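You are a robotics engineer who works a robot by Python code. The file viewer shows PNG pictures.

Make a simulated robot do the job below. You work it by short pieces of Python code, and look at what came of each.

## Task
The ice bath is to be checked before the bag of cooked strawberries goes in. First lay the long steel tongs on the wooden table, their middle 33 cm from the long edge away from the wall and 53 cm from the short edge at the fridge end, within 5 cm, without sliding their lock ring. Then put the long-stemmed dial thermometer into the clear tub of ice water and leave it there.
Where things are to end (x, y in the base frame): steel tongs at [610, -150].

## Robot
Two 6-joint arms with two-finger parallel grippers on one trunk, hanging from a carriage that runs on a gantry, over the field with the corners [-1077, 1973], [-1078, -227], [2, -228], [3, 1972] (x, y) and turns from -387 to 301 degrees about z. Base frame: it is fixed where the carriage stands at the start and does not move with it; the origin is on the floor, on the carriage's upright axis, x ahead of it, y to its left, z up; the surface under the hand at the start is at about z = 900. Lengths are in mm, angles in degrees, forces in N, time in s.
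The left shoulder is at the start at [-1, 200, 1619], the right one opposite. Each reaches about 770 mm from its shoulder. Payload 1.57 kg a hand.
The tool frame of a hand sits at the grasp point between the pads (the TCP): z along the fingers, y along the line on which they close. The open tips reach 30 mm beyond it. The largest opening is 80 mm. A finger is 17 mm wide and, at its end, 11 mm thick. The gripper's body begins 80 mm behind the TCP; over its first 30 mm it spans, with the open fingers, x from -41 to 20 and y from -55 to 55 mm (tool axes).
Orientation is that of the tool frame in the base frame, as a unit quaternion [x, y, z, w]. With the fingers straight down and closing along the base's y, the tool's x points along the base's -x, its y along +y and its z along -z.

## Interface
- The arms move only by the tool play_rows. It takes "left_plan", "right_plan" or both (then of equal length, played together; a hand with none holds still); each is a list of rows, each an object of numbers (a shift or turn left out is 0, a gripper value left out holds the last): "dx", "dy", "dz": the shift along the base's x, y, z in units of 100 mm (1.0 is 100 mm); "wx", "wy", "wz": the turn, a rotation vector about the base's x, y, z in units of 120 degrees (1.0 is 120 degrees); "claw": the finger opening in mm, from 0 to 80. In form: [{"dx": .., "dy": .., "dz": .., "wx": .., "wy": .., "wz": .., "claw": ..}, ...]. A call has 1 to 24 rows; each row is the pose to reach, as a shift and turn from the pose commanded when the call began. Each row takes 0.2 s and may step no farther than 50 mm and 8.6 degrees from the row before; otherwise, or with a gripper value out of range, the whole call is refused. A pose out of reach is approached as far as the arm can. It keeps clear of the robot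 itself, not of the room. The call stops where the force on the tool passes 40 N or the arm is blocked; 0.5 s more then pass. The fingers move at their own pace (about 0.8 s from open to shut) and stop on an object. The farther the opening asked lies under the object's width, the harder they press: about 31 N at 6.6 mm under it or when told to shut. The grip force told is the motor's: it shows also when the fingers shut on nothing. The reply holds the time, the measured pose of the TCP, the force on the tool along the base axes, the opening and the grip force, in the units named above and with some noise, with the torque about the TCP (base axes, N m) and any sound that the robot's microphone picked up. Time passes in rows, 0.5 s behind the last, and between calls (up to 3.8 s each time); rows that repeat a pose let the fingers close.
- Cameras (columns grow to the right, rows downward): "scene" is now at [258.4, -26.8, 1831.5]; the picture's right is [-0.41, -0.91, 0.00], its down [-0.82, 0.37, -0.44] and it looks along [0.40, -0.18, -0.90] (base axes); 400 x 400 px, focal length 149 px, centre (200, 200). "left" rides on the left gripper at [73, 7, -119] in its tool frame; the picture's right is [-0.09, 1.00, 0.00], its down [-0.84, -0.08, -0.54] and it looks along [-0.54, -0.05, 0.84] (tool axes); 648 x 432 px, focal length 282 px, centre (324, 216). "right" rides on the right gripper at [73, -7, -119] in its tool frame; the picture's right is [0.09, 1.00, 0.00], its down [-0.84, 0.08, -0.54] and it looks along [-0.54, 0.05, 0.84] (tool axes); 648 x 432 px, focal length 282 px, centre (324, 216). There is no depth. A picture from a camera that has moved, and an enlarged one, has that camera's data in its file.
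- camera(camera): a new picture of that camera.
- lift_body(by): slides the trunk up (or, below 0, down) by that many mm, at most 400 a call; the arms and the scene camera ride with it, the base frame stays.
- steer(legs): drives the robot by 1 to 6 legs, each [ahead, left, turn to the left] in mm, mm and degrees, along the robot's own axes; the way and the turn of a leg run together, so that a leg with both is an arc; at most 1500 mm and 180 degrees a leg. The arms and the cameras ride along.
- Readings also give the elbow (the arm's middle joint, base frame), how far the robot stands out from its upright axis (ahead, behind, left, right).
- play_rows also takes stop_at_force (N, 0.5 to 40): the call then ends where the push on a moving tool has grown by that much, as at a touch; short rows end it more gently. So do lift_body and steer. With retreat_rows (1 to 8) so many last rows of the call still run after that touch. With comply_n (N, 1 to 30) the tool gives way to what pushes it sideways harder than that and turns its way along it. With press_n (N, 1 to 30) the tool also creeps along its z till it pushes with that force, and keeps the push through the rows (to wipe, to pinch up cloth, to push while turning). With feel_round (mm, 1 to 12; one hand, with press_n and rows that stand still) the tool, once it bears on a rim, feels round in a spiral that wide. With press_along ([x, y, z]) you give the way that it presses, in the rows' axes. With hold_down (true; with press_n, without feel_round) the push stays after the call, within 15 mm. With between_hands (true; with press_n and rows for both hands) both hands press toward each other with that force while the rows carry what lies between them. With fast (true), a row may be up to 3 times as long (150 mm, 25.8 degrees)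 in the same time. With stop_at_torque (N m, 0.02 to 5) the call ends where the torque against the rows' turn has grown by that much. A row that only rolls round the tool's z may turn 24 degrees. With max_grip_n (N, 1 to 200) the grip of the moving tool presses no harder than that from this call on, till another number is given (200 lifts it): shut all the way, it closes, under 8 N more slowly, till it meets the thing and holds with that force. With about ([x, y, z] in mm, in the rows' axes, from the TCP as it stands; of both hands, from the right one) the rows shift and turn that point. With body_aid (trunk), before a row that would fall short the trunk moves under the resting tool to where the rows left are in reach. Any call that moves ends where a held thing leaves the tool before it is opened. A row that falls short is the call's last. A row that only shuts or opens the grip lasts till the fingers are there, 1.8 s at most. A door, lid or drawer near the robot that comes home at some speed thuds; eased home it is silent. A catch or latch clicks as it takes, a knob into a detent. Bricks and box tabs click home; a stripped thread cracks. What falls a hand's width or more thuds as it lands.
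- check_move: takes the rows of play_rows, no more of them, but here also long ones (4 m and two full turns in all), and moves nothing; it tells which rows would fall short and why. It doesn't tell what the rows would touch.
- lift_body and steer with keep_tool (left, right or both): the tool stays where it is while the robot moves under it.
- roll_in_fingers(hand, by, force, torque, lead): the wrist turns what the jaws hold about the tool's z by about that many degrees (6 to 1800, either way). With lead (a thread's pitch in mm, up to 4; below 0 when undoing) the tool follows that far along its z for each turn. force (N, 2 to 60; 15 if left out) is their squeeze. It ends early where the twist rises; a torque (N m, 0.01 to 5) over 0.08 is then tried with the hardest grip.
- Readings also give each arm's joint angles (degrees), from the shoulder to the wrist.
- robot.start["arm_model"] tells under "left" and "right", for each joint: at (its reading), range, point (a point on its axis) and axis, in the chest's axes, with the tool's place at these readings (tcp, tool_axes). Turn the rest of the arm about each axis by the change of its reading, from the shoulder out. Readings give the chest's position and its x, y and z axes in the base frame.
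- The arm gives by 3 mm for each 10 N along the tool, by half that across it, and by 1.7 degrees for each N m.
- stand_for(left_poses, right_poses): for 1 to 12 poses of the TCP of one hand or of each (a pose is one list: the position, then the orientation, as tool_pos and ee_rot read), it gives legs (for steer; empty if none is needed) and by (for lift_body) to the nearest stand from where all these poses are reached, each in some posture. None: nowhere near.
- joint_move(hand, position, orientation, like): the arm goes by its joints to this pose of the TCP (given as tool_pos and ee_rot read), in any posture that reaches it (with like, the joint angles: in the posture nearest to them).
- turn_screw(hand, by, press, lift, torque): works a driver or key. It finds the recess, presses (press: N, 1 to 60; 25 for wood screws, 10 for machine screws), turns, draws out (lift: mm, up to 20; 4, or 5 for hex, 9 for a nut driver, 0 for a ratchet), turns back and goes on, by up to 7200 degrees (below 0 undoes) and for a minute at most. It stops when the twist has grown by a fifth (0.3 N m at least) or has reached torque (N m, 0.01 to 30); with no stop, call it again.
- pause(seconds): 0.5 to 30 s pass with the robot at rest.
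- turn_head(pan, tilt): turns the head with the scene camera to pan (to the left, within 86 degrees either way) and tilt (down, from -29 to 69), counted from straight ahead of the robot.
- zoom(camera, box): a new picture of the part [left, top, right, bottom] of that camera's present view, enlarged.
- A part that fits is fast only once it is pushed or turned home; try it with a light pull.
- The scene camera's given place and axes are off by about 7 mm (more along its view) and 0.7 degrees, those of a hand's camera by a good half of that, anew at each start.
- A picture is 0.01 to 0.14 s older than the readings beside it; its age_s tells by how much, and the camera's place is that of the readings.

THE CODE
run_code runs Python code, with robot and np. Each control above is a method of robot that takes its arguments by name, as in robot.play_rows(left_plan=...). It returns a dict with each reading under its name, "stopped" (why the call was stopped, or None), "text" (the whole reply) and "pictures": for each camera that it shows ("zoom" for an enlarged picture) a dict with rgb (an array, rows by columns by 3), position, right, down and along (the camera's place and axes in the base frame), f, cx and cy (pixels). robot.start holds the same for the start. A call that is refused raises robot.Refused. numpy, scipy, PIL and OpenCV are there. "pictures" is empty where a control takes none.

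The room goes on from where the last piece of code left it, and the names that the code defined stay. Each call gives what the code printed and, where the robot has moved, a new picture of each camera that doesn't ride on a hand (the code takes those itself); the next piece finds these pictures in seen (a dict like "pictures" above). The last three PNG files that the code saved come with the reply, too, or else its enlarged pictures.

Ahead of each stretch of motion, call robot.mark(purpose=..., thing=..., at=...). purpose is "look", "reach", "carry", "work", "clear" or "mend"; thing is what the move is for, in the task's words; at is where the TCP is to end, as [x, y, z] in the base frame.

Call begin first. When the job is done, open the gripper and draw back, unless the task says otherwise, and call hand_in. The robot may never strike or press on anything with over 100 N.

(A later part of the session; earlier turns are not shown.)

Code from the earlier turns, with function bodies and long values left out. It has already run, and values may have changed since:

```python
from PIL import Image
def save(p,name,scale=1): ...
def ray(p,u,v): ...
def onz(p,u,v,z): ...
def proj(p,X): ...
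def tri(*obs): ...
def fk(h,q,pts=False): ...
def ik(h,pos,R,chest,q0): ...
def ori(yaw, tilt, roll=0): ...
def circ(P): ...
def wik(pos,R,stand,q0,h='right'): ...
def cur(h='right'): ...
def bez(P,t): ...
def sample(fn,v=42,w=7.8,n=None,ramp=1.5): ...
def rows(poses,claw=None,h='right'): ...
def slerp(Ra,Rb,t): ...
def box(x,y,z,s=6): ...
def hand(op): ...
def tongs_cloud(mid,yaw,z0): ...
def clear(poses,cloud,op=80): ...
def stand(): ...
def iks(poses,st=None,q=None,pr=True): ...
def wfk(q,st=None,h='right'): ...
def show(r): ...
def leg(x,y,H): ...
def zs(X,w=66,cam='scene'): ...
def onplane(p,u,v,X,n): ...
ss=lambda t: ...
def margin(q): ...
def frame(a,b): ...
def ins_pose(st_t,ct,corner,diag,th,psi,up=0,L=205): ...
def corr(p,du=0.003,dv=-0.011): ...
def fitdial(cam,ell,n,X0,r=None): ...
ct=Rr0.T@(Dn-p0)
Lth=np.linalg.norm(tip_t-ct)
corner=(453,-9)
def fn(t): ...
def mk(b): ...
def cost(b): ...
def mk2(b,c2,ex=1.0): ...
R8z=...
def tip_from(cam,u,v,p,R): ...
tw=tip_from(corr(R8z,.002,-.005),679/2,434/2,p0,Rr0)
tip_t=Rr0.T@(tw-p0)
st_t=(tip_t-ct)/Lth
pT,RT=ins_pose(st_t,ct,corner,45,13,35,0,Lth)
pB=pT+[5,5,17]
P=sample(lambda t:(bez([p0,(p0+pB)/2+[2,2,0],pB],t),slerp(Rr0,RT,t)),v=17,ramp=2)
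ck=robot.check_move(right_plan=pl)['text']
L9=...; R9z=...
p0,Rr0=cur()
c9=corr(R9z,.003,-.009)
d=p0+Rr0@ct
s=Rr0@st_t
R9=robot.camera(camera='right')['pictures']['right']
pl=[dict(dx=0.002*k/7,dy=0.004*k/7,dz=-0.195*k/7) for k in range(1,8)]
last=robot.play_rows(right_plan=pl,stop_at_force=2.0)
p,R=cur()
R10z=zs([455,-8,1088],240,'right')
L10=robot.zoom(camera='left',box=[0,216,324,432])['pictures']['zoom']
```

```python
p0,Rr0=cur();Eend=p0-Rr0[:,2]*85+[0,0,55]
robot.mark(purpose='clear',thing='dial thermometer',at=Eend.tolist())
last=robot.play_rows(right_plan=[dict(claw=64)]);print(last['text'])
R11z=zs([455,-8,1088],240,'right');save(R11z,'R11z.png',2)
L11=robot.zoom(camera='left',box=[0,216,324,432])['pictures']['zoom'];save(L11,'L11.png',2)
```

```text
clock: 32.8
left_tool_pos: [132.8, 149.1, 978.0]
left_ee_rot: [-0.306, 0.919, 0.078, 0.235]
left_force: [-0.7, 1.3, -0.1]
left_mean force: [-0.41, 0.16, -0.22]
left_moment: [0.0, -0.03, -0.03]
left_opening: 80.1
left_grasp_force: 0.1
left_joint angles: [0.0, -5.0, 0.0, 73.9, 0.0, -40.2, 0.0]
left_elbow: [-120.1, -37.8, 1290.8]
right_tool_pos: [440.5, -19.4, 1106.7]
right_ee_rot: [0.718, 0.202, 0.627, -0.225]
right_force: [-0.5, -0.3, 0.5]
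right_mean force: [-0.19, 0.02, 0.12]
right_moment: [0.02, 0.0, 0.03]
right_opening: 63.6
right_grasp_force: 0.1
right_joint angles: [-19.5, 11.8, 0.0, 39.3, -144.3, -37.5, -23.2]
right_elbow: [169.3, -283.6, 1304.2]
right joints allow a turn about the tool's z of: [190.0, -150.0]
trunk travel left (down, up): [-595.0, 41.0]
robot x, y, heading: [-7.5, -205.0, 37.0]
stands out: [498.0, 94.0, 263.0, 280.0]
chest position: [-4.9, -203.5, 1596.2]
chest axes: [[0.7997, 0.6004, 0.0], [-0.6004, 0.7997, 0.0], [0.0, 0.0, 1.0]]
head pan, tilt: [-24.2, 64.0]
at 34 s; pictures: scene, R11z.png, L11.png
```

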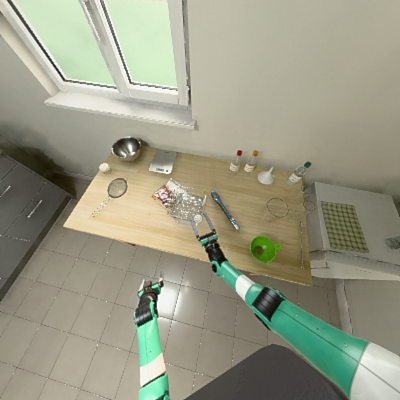

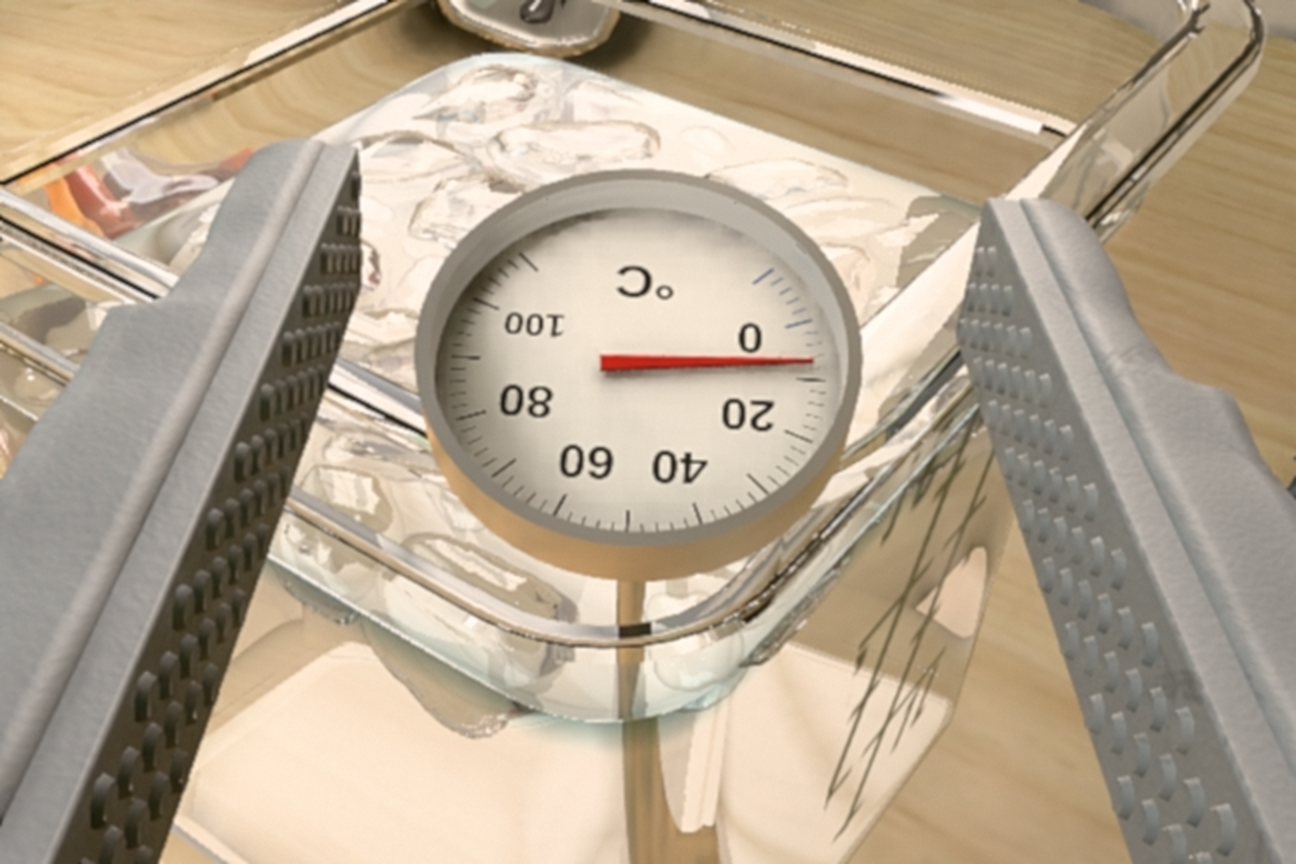

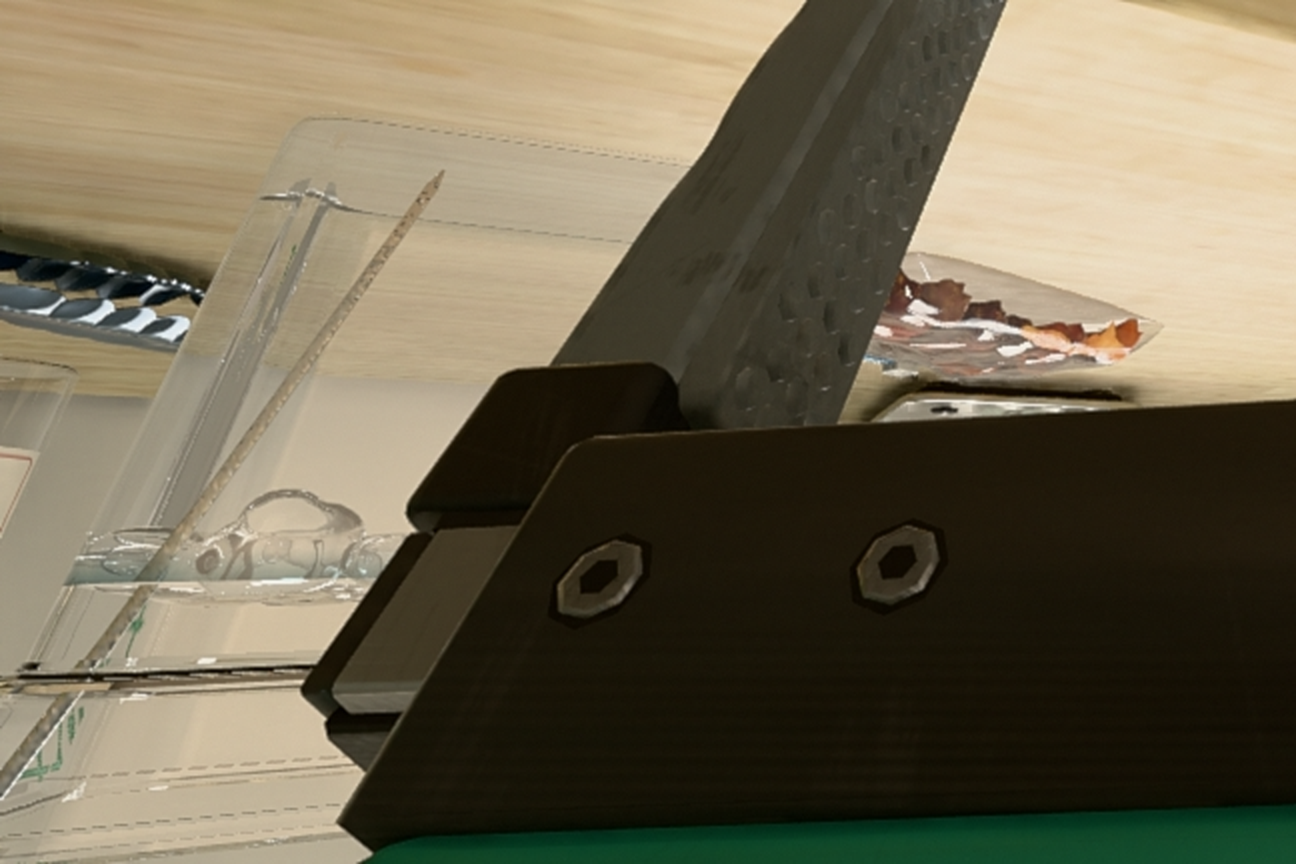

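```python
La=robot.zoom(camera='left',box=[60,230,168,302])['pictures']['zoom'];save(La,'La.png',1)
p0,Rr0=cur();Eend=p0-Rr0[:,2]*90+[0,0,55]
P=sample(lambda t:(bez([p0,p0-Rr0[:,2]*25+[0,0,35],Eend],t),Rr0),v=26,ramp=2)
pl=rows(P,80);ck=robot.check_move(right_plan=pl)['text'];print(ck)
if 'every row' in ck:
    robot.mark(purpose='clear',thing='dial thermometer',at=Eend.tolist())
    last=robot.play_rows(right_plan=pl);print(last['text'])
    Lb=robot.zoom(camera='left',box=[60,230,168,302])['pictures']['zoom']
    Image.fromarray(np.hstack([La['rgb'],Lb['rgb']]).astype(np.uint8)).save('La.png')
    R12=zs([465,5,1075],300,'right');save(R12,'R12.png',2)
    T7=zs([540,-110,950],170);save(T7,'T7.png',3)
```

```text
every row is in reach
clock: 38.0
left_tool_pos: [132.8, 149.0, 978.0]
left_ee_rot: [-0.306, 0.919, 0.078, 0.235]
left_force: [0.5, 0.7, -0.1]
left_moment: [0.01, 0.02, -0.02]
left_opening: 80.1
left_grasp_force: 0.1
left_joint angles: [0.0, -5.0, 0.0, 73.8, 0.0, -40.2, 0.0]
left_elbow: [-120.1, -37.8, 1290.8]
right_tool_pos: [368.1, -70.7, 1172.7]
right_ee_rot: [0.718, 0.204, 0.626, -0.226]
right_force: [0.4, -0.3, -0.3]
right_moment: [-0.03, 0.04, 0.0]
right_opening: 80.0
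right_grasp_force: 0.1
right_joint angles: [-29.9, -13.8, 0.0, 88.3, -102.8, -32.0, -67.1]
right_elbow: [99.3, -398.1, 1293.9]
right joints allow a turn about the tool's z of: [240.0, -100.0]
trunk travel left (down, up): [-595.0, 41.0]
robot x, y, heading: [-7.5, -205.0, 37.0]
stands out: [410.0, 103.0, 263.0, 286.0]
chest position: [-4.9, -203.5, 1596.2]
chest axes: [[0.7997, 0.6004, 0.0], [-0.6004, 0.7997, 0.0], [0.0, 0.0, 1.0]]
head pan, tilt: [-24.2, 64.0]
at 38 s; pictures: scene, La.png, R12.png, T7.png
```

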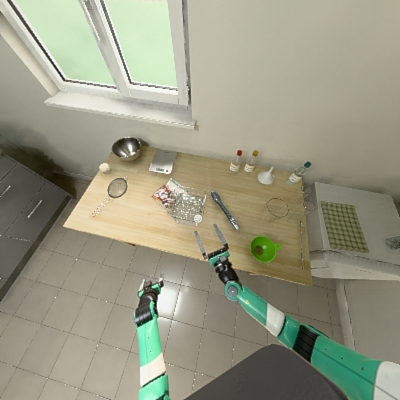

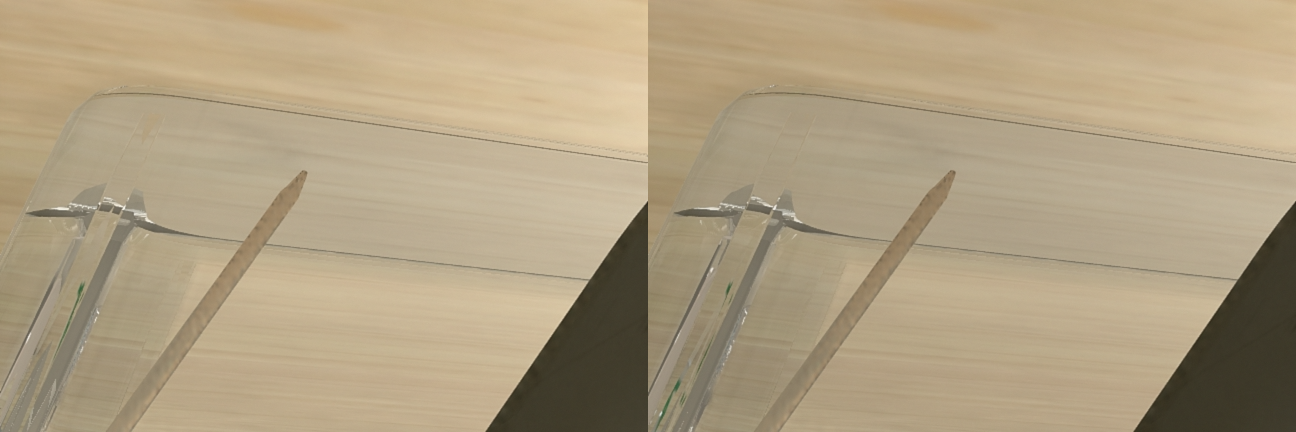

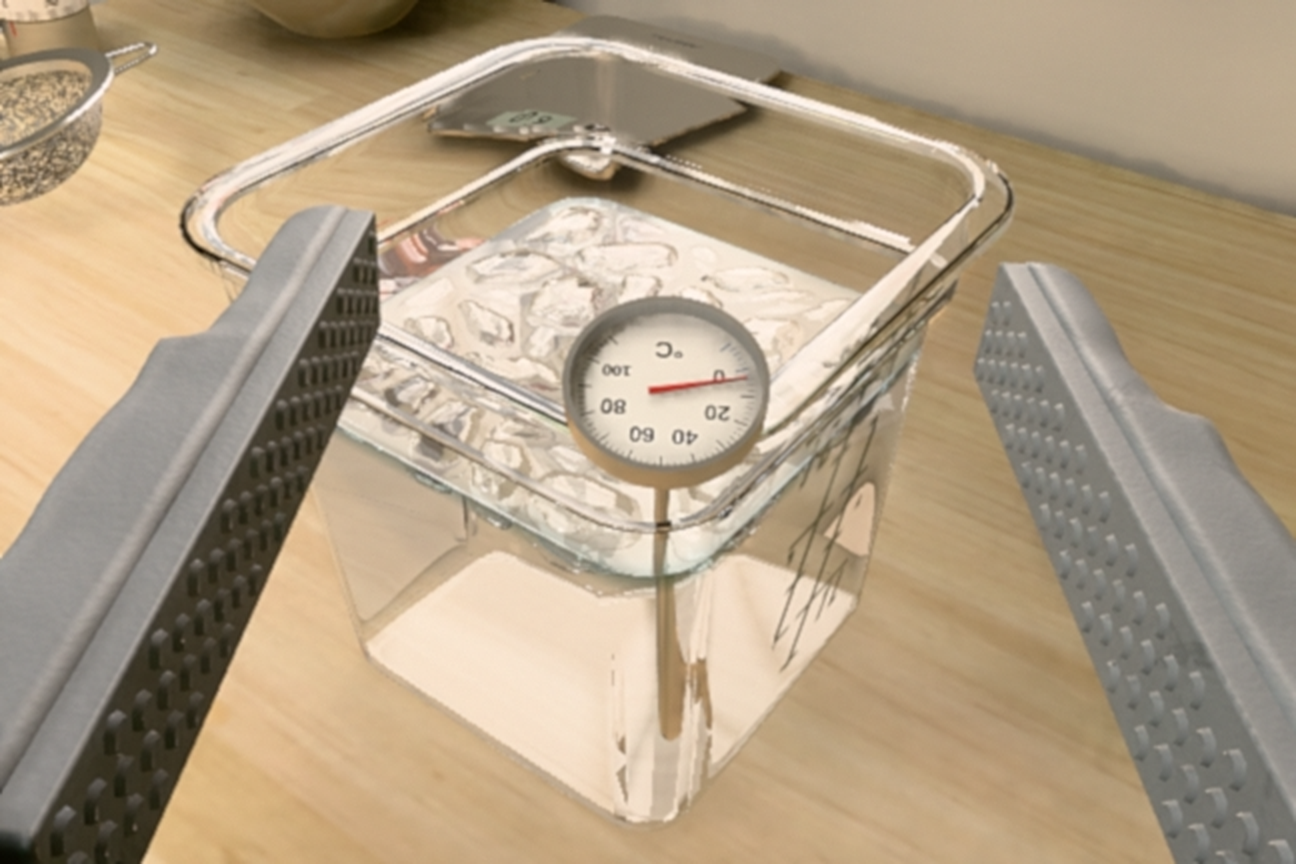

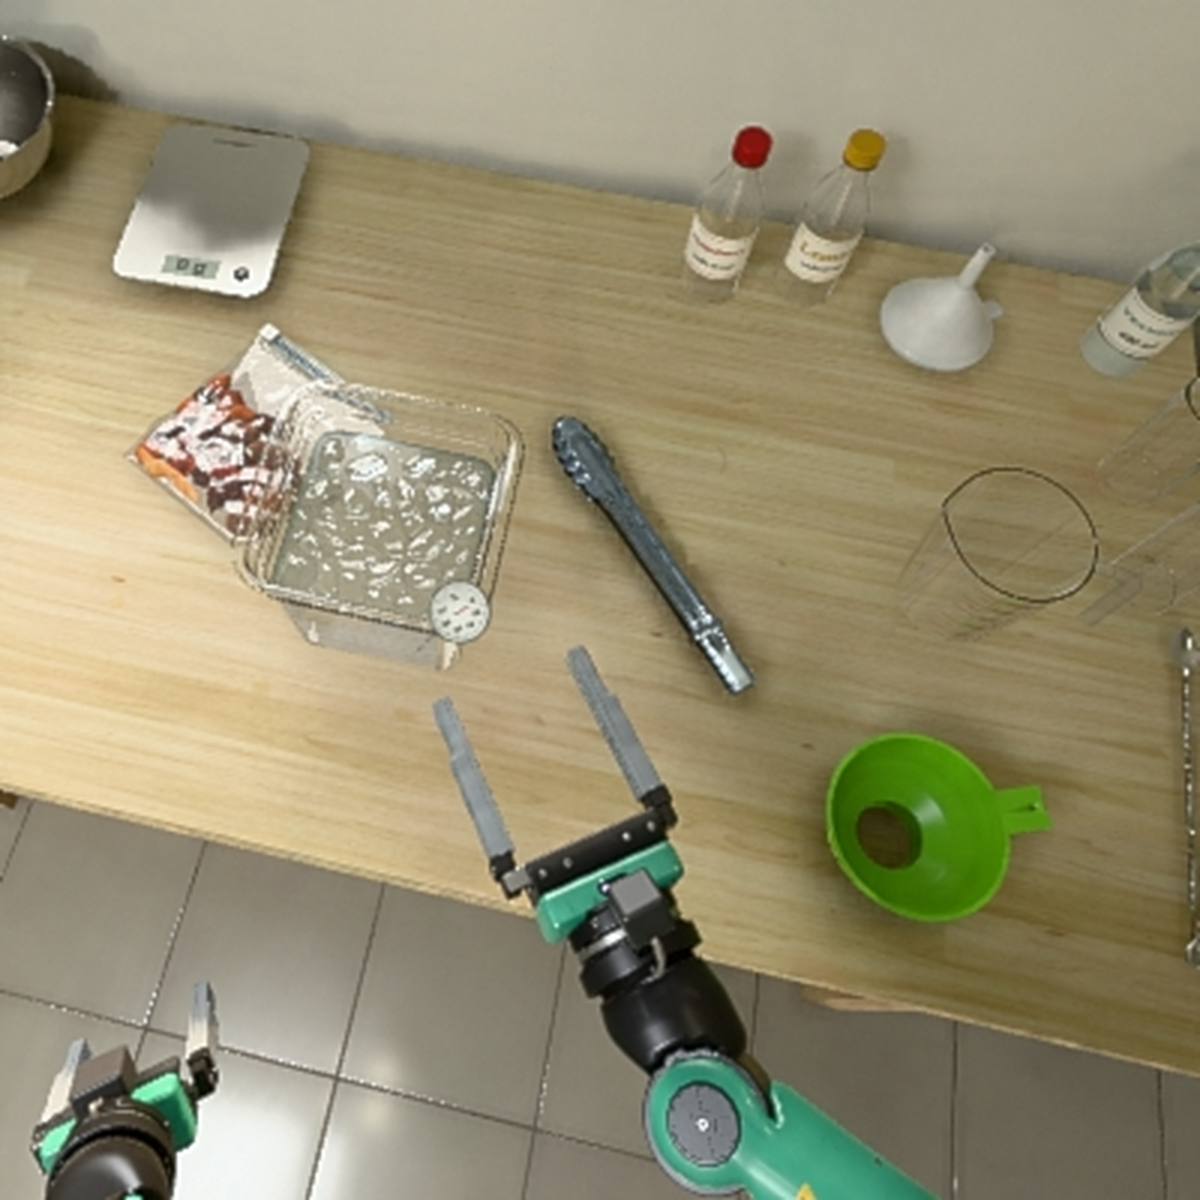

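Request:
hand_in()

```text
Handed in.
```

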